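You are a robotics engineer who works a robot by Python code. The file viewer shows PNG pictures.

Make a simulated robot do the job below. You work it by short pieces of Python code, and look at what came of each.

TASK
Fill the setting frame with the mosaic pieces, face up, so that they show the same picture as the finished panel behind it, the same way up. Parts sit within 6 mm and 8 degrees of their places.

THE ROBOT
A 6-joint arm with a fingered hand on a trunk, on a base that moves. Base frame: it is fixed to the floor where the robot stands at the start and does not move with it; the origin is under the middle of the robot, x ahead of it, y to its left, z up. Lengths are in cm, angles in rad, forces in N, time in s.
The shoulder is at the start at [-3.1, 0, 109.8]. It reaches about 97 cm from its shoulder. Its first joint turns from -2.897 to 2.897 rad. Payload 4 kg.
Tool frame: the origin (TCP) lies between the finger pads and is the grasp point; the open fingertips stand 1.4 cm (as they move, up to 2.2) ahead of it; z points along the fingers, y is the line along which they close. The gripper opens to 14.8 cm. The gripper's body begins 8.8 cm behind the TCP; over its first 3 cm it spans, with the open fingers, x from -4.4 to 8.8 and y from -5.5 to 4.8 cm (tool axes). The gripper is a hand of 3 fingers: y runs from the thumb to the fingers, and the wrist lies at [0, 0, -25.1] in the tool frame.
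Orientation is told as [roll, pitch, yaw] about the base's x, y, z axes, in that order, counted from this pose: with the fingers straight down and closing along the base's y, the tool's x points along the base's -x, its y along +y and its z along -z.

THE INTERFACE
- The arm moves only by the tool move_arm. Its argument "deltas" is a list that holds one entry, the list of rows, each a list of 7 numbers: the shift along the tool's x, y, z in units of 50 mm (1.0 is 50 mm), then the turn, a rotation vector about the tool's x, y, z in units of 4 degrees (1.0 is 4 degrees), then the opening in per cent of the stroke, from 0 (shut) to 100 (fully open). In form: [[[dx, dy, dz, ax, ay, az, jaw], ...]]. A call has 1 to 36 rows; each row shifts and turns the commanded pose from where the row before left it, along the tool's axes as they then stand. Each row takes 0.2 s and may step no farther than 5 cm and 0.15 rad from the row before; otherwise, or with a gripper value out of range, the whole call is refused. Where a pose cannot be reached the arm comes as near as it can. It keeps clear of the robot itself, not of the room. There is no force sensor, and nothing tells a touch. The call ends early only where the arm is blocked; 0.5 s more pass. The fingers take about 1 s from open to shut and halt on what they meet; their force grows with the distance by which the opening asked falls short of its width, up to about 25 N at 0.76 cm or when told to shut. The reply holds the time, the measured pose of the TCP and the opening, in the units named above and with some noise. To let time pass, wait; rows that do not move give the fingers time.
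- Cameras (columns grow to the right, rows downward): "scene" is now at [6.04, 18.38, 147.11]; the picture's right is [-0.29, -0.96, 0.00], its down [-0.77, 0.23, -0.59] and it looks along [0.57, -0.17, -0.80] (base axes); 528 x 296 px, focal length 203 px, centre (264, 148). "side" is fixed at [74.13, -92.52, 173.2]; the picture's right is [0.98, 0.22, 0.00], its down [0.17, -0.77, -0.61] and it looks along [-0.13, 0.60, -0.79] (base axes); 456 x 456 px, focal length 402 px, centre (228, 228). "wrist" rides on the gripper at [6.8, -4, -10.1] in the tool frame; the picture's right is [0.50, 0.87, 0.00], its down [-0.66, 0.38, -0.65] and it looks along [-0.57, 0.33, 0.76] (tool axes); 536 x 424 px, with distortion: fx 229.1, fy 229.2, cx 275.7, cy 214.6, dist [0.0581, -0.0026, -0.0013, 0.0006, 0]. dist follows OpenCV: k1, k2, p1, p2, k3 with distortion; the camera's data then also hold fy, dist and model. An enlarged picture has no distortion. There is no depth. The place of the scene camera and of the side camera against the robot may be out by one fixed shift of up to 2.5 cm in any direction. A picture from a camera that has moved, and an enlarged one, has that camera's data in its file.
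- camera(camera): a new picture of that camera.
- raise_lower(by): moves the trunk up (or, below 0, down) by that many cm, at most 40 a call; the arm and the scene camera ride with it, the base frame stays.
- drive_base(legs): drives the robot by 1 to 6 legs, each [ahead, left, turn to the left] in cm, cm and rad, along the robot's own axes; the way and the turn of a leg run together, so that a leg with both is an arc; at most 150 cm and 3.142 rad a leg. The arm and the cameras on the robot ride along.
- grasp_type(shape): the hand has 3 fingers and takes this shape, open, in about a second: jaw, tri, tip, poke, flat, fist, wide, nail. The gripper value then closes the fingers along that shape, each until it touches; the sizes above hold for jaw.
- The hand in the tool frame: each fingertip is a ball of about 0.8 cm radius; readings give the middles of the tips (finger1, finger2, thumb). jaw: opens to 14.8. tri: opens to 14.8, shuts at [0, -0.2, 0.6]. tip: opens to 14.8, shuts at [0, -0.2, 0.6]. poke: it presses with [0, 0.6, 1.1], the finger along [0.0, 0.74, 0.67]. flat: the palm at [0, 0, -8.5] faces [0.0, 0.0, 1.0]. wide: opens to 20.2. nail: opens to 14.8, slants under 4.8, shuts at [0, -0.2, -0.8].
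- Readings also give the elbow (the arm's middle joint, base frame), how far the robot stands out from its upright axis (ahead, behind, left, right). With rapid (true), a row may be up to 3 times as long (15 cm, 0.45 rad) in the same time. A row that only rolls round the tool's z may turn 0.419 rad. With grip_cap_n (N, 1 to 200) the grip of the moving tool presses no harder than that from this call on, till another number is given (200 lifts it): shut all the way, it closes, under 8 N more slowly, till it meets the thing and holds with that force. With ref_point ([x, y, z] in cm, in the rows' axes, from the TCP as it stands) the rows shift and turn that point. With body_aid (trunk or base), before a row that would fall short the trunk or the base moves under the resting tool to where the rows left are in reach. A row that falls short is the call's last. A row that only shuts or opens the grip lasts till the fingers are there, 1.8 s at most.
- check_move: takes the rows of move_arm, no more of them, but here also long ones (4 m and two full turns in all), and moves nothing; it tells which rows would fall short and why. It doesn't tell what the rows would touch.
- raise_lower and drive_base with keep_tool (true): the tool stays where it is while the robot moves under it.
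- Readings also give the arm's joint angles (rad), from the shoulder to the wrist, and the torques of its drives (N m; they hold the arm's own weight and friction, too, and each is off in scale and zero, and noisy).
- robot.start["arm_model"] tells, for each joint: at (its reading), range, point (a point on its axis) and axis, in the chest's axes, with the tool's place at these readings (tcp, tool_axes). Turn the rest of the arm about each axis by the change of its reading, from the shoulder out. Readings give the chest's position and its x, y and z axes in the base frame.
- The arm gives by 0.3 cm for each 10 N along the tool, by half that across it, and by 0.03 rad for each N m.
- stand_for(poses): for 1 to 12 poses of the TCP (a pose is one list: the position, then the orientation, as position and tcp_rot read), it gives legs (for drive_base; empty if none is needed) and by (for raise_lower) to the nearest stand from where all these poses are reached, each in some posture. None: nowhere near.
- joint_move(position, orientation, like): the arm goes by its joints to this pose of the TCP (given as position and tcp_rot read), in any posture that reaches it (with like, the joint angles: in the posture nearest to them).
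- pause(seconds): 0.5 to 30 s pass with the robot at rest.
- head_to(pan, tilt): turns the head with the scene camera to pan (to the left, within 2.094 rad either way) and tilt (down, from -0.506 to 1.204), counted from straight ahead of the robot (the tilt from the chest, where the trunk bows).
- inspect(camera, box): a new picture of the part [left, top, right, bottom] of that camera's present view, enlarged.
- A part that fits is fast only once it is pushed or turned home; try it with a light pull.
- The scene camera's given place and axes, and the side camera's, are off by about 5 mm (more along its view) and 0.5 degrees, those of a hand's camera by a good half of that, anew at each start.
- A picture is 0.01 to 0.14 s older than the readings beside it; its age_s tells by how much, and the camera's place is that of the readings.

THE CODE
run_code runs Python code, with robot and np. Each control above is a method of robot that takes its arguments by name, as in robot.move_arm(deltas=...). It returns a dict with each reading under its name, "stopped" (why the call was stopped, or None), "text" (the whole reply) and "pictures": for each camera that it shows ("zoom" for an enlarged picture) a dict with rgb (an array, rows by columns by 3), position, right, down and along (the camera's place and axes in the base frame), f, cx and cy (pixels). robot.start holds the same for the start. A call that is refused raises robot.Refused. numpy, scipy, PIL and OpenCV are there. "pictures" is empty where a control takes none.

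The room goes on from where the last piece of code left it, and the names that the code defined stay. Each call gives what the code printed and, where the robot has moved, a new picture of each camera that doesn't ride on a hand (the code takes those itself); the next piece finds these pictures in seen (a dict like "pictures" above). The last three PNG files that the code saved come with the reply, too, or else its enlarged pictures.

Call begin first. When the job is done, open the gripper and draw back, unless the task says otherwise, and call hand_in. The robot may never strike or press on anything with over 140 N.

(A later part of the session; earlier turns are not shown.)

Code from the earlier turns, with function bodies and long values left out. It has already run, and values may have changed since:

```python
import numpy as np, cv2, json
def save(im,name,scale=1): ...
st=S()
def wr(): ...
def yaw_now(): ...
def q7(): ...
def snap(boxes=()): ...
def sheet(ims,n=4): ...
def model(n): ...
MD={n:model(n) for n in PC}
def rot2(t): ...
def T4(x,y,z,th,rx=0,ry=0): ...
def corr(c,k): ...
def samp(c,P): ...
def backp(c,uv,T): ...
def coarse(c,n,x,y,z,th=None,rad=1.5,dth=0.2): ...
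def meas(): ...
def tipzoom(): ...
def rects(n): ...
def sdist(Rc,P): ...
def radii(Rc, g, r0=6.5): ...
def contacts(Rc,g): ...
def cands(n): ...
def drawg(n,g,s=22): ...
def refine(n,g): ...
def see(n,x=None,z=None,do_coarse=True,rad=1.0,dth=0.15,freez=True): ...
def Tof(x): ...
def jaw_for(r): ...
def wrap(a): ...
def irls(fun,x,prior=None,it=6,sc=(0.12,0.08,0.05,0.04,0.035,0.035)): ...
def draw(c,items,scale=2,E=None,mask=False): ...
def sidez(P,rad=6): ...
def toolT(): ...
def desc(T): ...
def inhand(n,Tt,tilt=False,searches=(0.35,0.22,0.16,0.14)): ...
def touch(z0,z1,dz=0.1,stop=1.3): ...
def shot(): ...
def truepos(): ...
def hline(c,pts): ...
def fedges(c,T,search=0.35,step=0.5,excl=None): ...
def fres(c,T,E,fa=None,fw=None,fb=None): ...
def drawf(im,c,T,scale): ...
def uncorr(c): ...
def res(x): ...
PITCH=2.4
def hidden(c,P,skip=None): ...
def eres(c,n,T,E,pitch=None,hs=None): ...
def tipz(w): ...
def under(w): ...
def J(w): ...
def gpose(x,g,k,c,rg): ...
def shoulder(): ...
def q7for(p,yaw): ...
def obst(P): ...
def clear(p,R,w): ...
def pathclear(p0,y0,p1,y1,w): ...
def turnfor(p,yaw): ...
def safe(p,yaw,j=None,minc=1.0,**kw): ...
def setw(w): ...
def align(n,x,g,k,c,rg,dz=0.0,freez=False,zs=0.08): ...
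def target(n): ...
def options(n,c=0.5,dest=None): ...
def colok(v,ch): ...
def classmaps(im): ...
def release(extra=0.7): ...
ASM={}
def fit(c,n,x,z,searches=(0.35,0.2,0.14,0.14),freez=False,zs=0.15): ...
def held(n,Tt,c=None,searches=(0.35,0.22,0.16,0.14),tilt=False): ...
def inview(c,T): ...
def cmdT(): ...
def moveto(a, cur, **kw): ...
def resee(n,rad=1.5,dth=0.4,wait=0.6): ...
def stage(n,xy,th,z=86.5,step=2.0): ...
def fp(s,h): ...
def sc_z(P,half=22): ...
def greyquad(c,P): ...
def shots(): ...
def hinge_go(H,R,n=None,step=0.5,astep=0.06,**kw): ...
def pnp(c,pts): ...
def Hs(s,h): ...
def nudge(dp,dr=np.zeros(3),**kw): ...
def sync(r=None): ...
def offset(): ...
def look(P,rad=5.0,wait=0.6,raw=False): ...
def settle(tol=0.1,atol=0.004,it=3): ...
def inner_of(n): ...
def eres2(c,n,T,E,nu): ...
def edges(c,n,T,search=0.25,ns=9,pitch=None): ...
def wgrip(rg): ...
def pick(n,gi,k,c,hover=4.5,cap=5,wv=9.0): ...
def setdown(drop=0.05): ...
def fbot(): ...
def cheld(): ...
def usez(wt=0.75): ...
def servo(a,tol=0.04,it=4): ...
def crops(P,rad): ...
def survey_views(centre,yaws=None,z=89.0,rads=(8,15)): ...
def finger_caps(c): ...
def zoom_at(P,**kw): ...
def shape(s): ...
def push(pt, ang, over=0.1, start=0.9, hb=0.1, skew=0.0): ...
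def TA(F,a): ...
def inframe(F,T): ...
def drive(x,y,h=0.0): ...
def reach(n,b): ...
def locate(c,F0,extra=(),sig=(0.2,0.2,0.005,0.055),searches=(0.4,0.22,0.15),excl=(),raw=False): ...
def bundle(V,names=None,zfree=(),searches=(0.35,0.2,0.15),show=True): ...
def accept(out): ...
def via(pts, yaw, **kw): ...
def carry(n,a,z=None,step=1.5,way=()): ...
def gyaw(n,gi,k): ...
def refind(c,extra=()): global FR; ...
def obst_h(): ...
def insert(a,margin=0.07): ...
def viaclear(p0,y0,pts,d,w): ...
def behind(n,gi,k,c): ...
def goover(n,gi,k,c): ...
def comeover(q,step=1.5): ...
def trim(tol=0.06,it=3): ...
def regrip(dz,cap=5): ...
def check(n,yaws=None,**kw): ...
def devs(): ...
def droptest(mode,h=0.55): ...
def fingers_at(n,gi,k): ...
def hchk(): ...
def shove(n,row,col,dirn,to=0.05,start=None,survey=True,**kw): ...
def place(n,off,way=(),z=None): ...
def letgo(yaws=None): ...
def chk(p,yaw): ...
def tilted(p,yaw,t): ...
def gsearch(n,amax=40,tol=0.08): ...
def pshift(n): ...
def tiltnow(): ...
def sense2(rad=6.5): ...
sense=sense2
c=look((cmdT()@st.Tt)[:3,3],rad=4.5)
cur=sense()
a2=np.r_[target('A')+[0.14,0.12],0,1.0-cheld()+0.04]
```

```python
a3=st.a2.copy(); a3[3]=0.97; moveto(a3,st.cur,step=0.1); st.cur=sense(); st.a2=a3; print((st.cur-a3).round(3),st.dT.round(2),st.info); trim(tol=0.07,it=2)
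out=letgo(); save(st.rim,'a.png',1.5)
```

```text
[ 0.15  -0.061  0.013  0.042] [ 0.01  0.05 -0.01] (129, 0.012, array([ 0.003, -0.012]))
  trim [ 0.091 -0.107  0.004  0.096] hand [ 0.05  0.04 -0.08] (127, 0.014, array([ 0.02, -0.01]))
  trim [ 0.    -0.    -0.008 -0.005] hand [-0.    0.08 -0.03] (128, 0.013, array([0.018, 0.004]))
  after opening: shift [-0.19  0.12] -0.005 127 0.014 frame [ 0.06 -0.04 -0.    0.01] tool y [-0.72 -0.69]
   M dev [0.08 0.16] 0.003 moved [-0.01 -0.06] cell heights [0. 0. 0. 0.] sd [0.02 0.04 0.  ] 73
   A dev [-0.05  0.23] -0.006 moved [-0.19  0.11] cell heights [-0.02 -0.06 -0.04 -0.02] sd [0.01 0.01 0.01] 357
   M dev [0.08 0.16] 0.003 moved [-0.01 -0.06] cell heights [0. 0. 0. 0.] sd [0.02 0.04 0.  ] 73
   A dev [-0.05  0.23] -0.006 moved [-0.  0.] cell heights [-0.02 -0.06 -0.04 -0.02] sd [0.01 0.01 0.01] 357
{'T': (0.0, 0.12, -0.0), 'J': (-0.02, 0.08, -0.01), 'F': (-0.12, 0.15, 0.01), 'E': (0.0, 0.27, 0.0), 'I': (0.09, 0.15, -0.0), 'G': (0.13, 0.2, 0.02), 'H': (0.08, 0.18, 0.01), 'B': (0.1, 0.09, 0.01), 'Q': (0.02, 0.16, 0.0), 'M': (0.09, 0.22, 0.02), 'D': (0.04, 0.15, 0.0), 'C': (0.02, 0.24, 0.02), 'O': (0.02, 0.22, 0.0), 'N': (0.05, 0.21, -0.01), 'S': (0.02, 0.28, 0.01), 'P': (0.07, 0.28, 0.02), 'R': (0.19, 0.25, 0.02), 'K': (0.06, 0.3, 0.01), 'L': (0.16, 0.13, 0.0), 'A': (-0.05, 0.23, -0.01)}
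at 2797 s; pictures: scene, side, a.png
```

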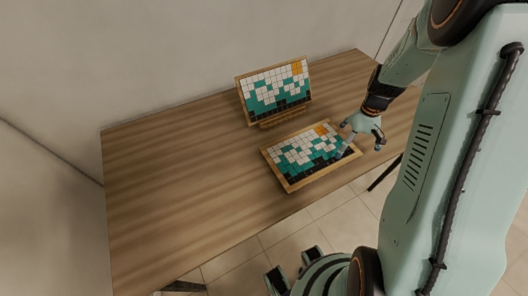

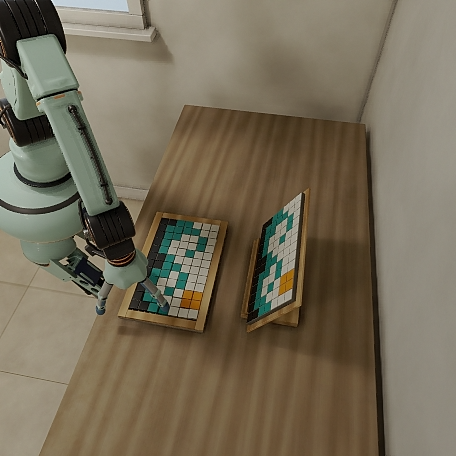

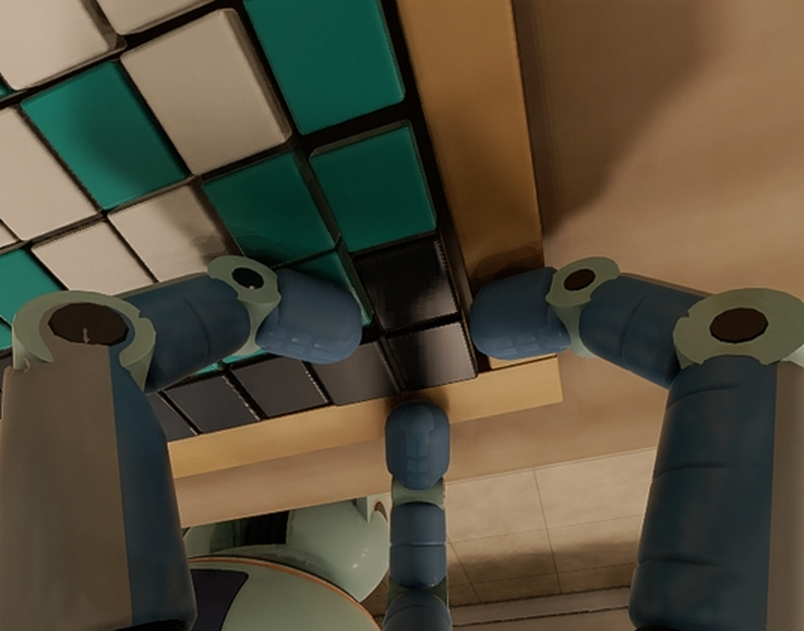

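```python
V=[]; g0=0
for ctr,yaws in (([0,-8.0],[-0.5,2.7]),([0,0.0],[2.7,-0.5]),([0,8.0],[-0.5,2.7])):
    Vi=survey_views(np.array(ctr),yaws,z=90.0,rads=(9,15))
    for c_ in Vi: c_['grp']+=g0
    g0+=2; V+=Vi
out=bundle(V,zfree=list(ASM),show=False); st.Vfinal=V
worst=0
for n_,(a_,sd_,ne_) in sorted(out.items()):
    T_=T4(a_[0],a_[1],a_[3],a_[2],a_[4],a_[5]); cells=np.array([(T_@np.r_[xy*PITCH,0,1])[:3] for xy in MD[n_]['xy']]); nom=target(n_)+MD[n_]['xy']*PITCH
    e_=np.linalg.norm(cells[:,:2]-nom,axis=1).max(); worst=max(worst,e_)
    print(n_,'centre off %.1f mm'%(10*np.linalg.norm(a_[:2]-target(n_))),'worst cell %.1f mm'%(10*e_),'turn %.1f deg'%np.degrees(a_[2]),'heights',(cells[:,2]*10).round(1).tolist(),ne_)
print('frame',st.BF.mean(0).round(3))
```

```text
A centre off 2.7 mm worst cell 2.8 mm turn -0.3 deg heights [-0.2, 0.2, 0.2, 0.3] 571
B centre off 1.3 mm worst cell 1.5 mm turn 0.5 deg heights [0.1, 0.2, 0.2, 0.3, 0.4] 1128
C centre off 2.3 mm worst cell 2.6 mm turn 1.0 deg heights [0.0, -0.0, 0.3, 0.2] 1019
D centre off 1.6 mm worst cell 1.6 mm turn 0.1 deg heights [0.1, 0.2, 0.1, 0.2, 0.2] 1329
E centre off 1.5 mm worst cell 1.6 mm turn 0.3 deg heights [0.2, 0.2, 0.5, 0.5] 676
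F centre off 1.0 mm worst cell 1.2 mm turn 0.3 deg heights [0.2, 0.1, 0.2, 0.4] 473
G centre off 1.8 mm worst cell 2.4 mm turn 1.5 deg heights [0.4, 0.3, 0.2, 0.1] 735
H centre off 1.6 mm worst cell 1.7 mm turn 0.2 deg heights [0.0, 0.3, 0.1, -0.0] 989
I centre off 1.3 mm worst cell 1.3 mm turn 0.0 deg heights [0.2, 0.2, 0.1, 0.0] 777
J centre off 0.3 mm worst cell 0.5 mm turn -0.7 deg heights [-0.1, 0.2, 0.0, 0.3, 0.2] 771
K centre off 3.1 mm worst cell 3.1 mm turn -0.2 deg heights [-0.3, -0.0, 0.2, 0.3] 641
L centre off 2.2 mm worst cell 2.2 mm turn -0.2 deg heights [-0.0, 0.1, 0.2, 0.1] 526
M centre off 2.1 mm worst cell 2.3 mm turn 0.6 deg heights [0.2, 0.3, 0.2, 0.1] 962
N centre off 2.1 mm worst cell 2.3 mm turn -0.6 deg heights [0.1, 0.2, 0.1, 0.2] 894
O centre off 2.4 mm worst cell 2.4 mm turn 0.1 deg heights [0.3, 0.2, 0.0, -0.1] 874
P centre off 3.0 mm worst cell 3.5 mm turn 1.4 deg heights [0.2, 0.2, 0.1, 0.1, 0.0] 880
Q centre off 1.1 mm worst cell 1.3 mm turn 0.3 deg heights [0.1, 0.1, 0.1, 0.0] 984
R centre off 3.2 mm worst cell 3.6 mm turn 1.3 deg heights [0.2, 0.2, 0.3, 0.4] 689
S centre off 2.8 mm worst cell 3.0 mm turn 0.7 deg heights [0.1, 0.2, 0.0, -0.2] 900
T centre off 0.2 mm worst cell 0.4 mm turn -0.9 deg heights [0.0, 0.4, 0.2, 0.5] 610
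frame [ 49.099 -40.377   0.038  83.578]
at 2822 s; pictures: scene, side, 3847_zoom.png, 3851_zoom.png, 3852_zoom.png
```

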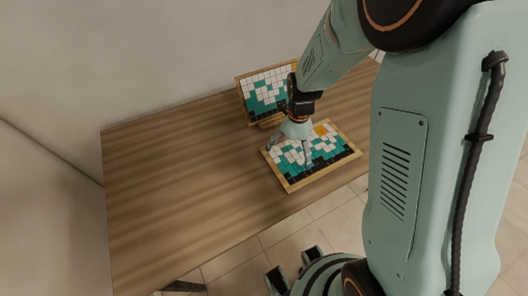

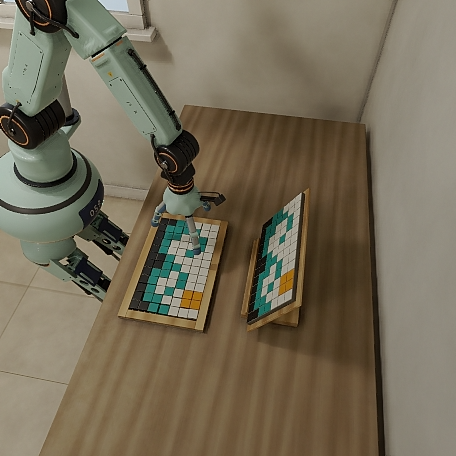

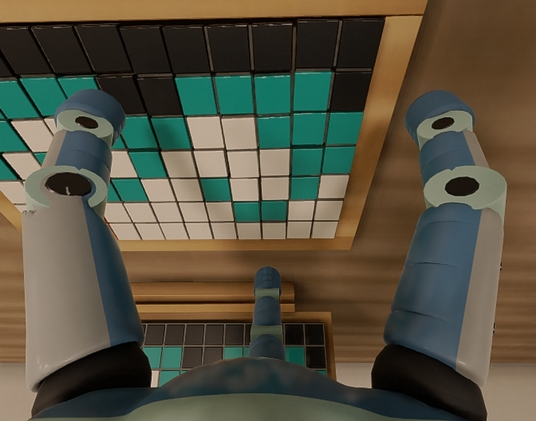

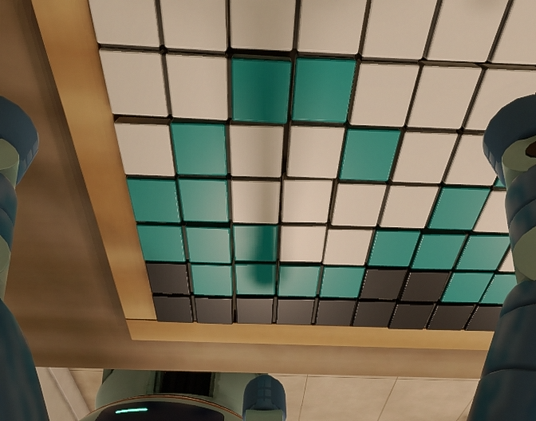

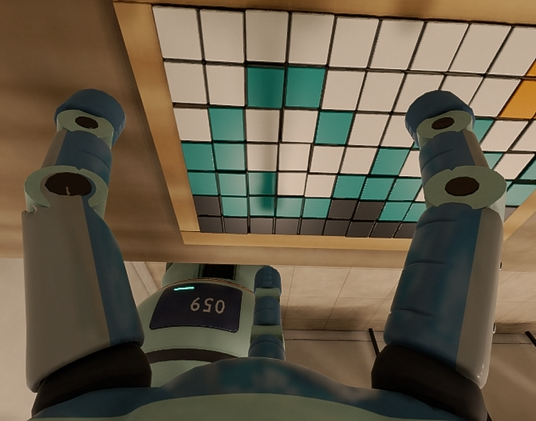

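```python
safe([48,-25,100],yaw_now(),100,step=3); safe([45,5,105],yaw_now(),100,step=3); robot.pause(seconds=2)
r=robot.inspect(camera='scene',box=[222,42,378,205]); zi=r['pictures']['zoom']; save(zi['rgb'],'a.png',3 if zi['rgb'].shape[1]<400 else 1.8)
r2=robot.inspect(camera='side',box=[105,180,320,340]); save(r2['pictures']['zoom']['rgb'],'b.png',2); print(st.r['position'],st.r['width'])
```

```text
[44.92, 5.21, 104.66] 14.73
at 2828 s; pictures: scene, side, a.png, b.png
```

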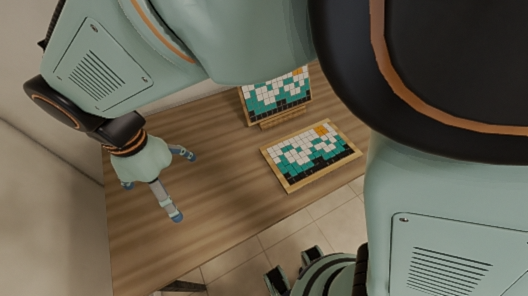

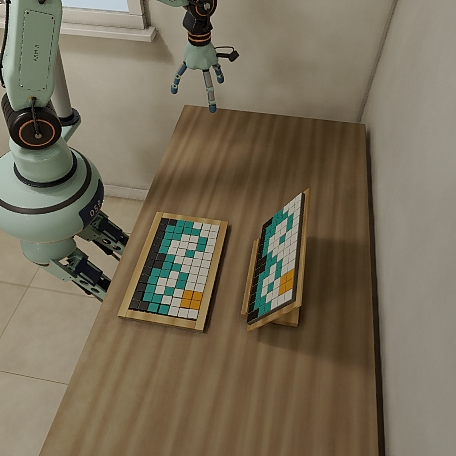

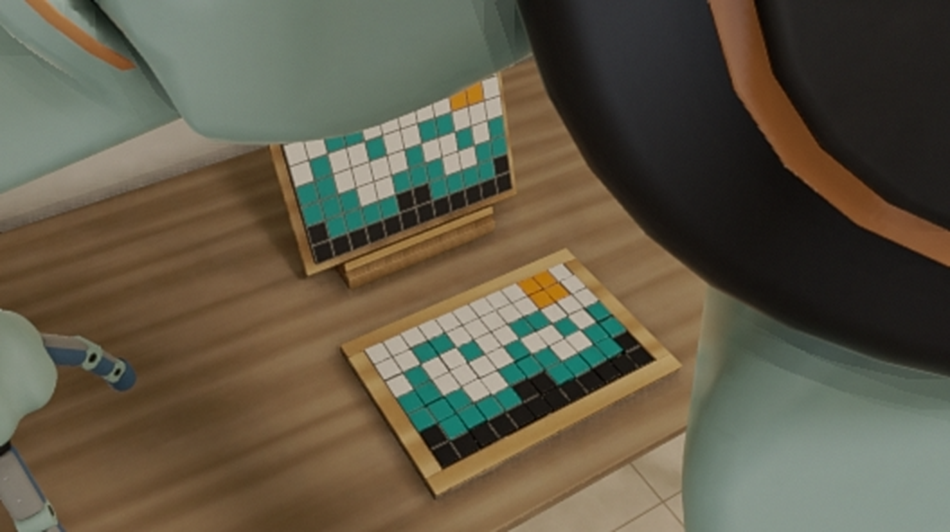

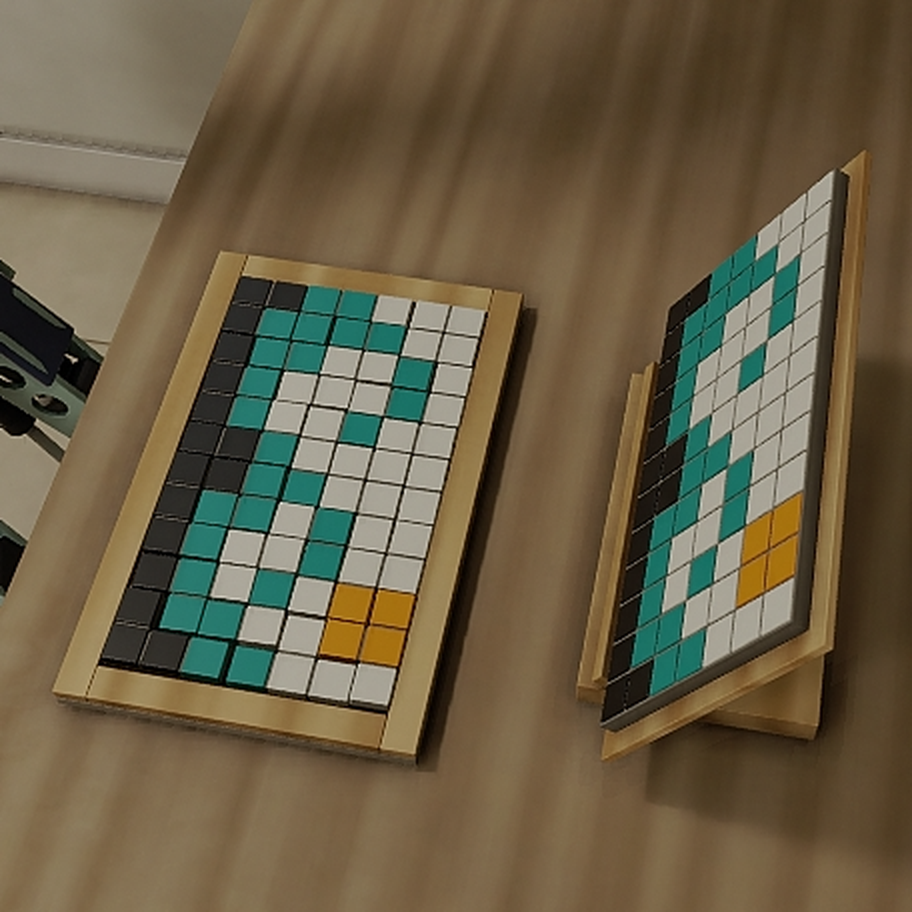

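```python
import cv2
im_=cv2.resize(r2['pictures']['zoom']['rgb'],None,fx=2,fy=2)
def readgrid(q):
    H=cv2.getPerspectiveTransform(np.float32(q),np.float32([[0,0],[480,0],[480,280],[0,280]])); w_=cv2.warpPerspective(im_,H,(480,280)); rows_=[]
    for i_ in range(7):
        s_=''
        for j_ in range(12):
            R_,G_,B_=np.median(w_[i_*40+14:i_*40+27,j_*40+14:j_*40+27].reshape(-1,3),0)
            s_+='K' if max(R_,G_,B_)<70 else 'T' if G_>R_+40 else 'O' if R_>B_+70 else 'W'
        rows_.append(s_)
    return rows_,w_
fa,wa=readgrid([[486,309],[390,707],[102,660],[239,277]]); pa,wb=readgrid([[837,170],[794,622],[606,725],[669,309]])
for u_,v_ in zip(fa,pa): print(u_,v_,u_==v_)
save(np.hstack([wa,np.full((280,20,3),255,np.uint8),wb]),'a.png',1.4)
```

```text
WWWWWWWWWOOW WWWWWWWWWOOW True
WWTTWWWWWOOW WWTTWWWWWOOW True
WTWWTWWTTWWW WTWWTWWTTWWW True
TTWWWWTWWTWT TTWWWWTWWTWT True
TTTWWTTTWWTT TTTWWTTTWWTT True
KTTTTKKTTTTK KTTTTKKTTTTK True
KKKKKKKKKKKK KKKKKKKKKKKK True
at 2828 s; pictures: a.png
```

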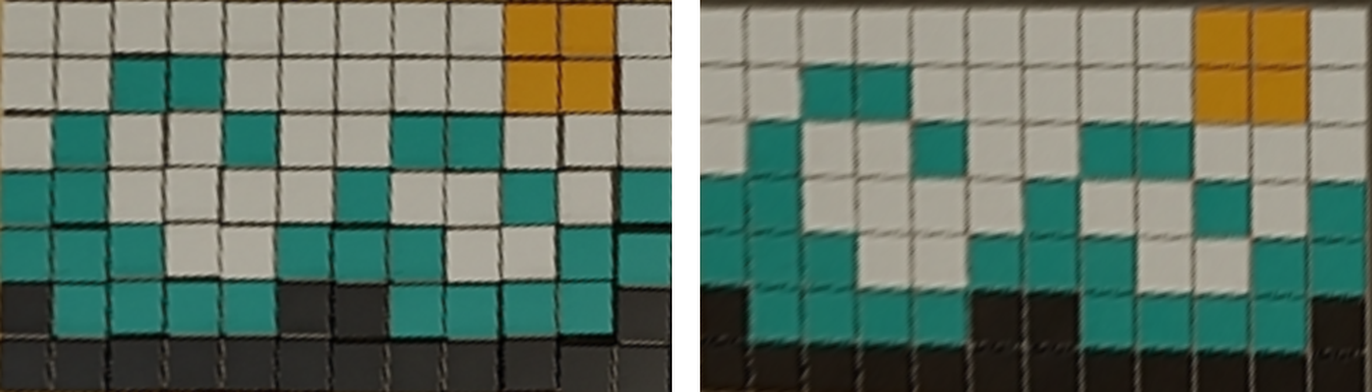

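Request:
hand_in()

```text
Handed in.
```

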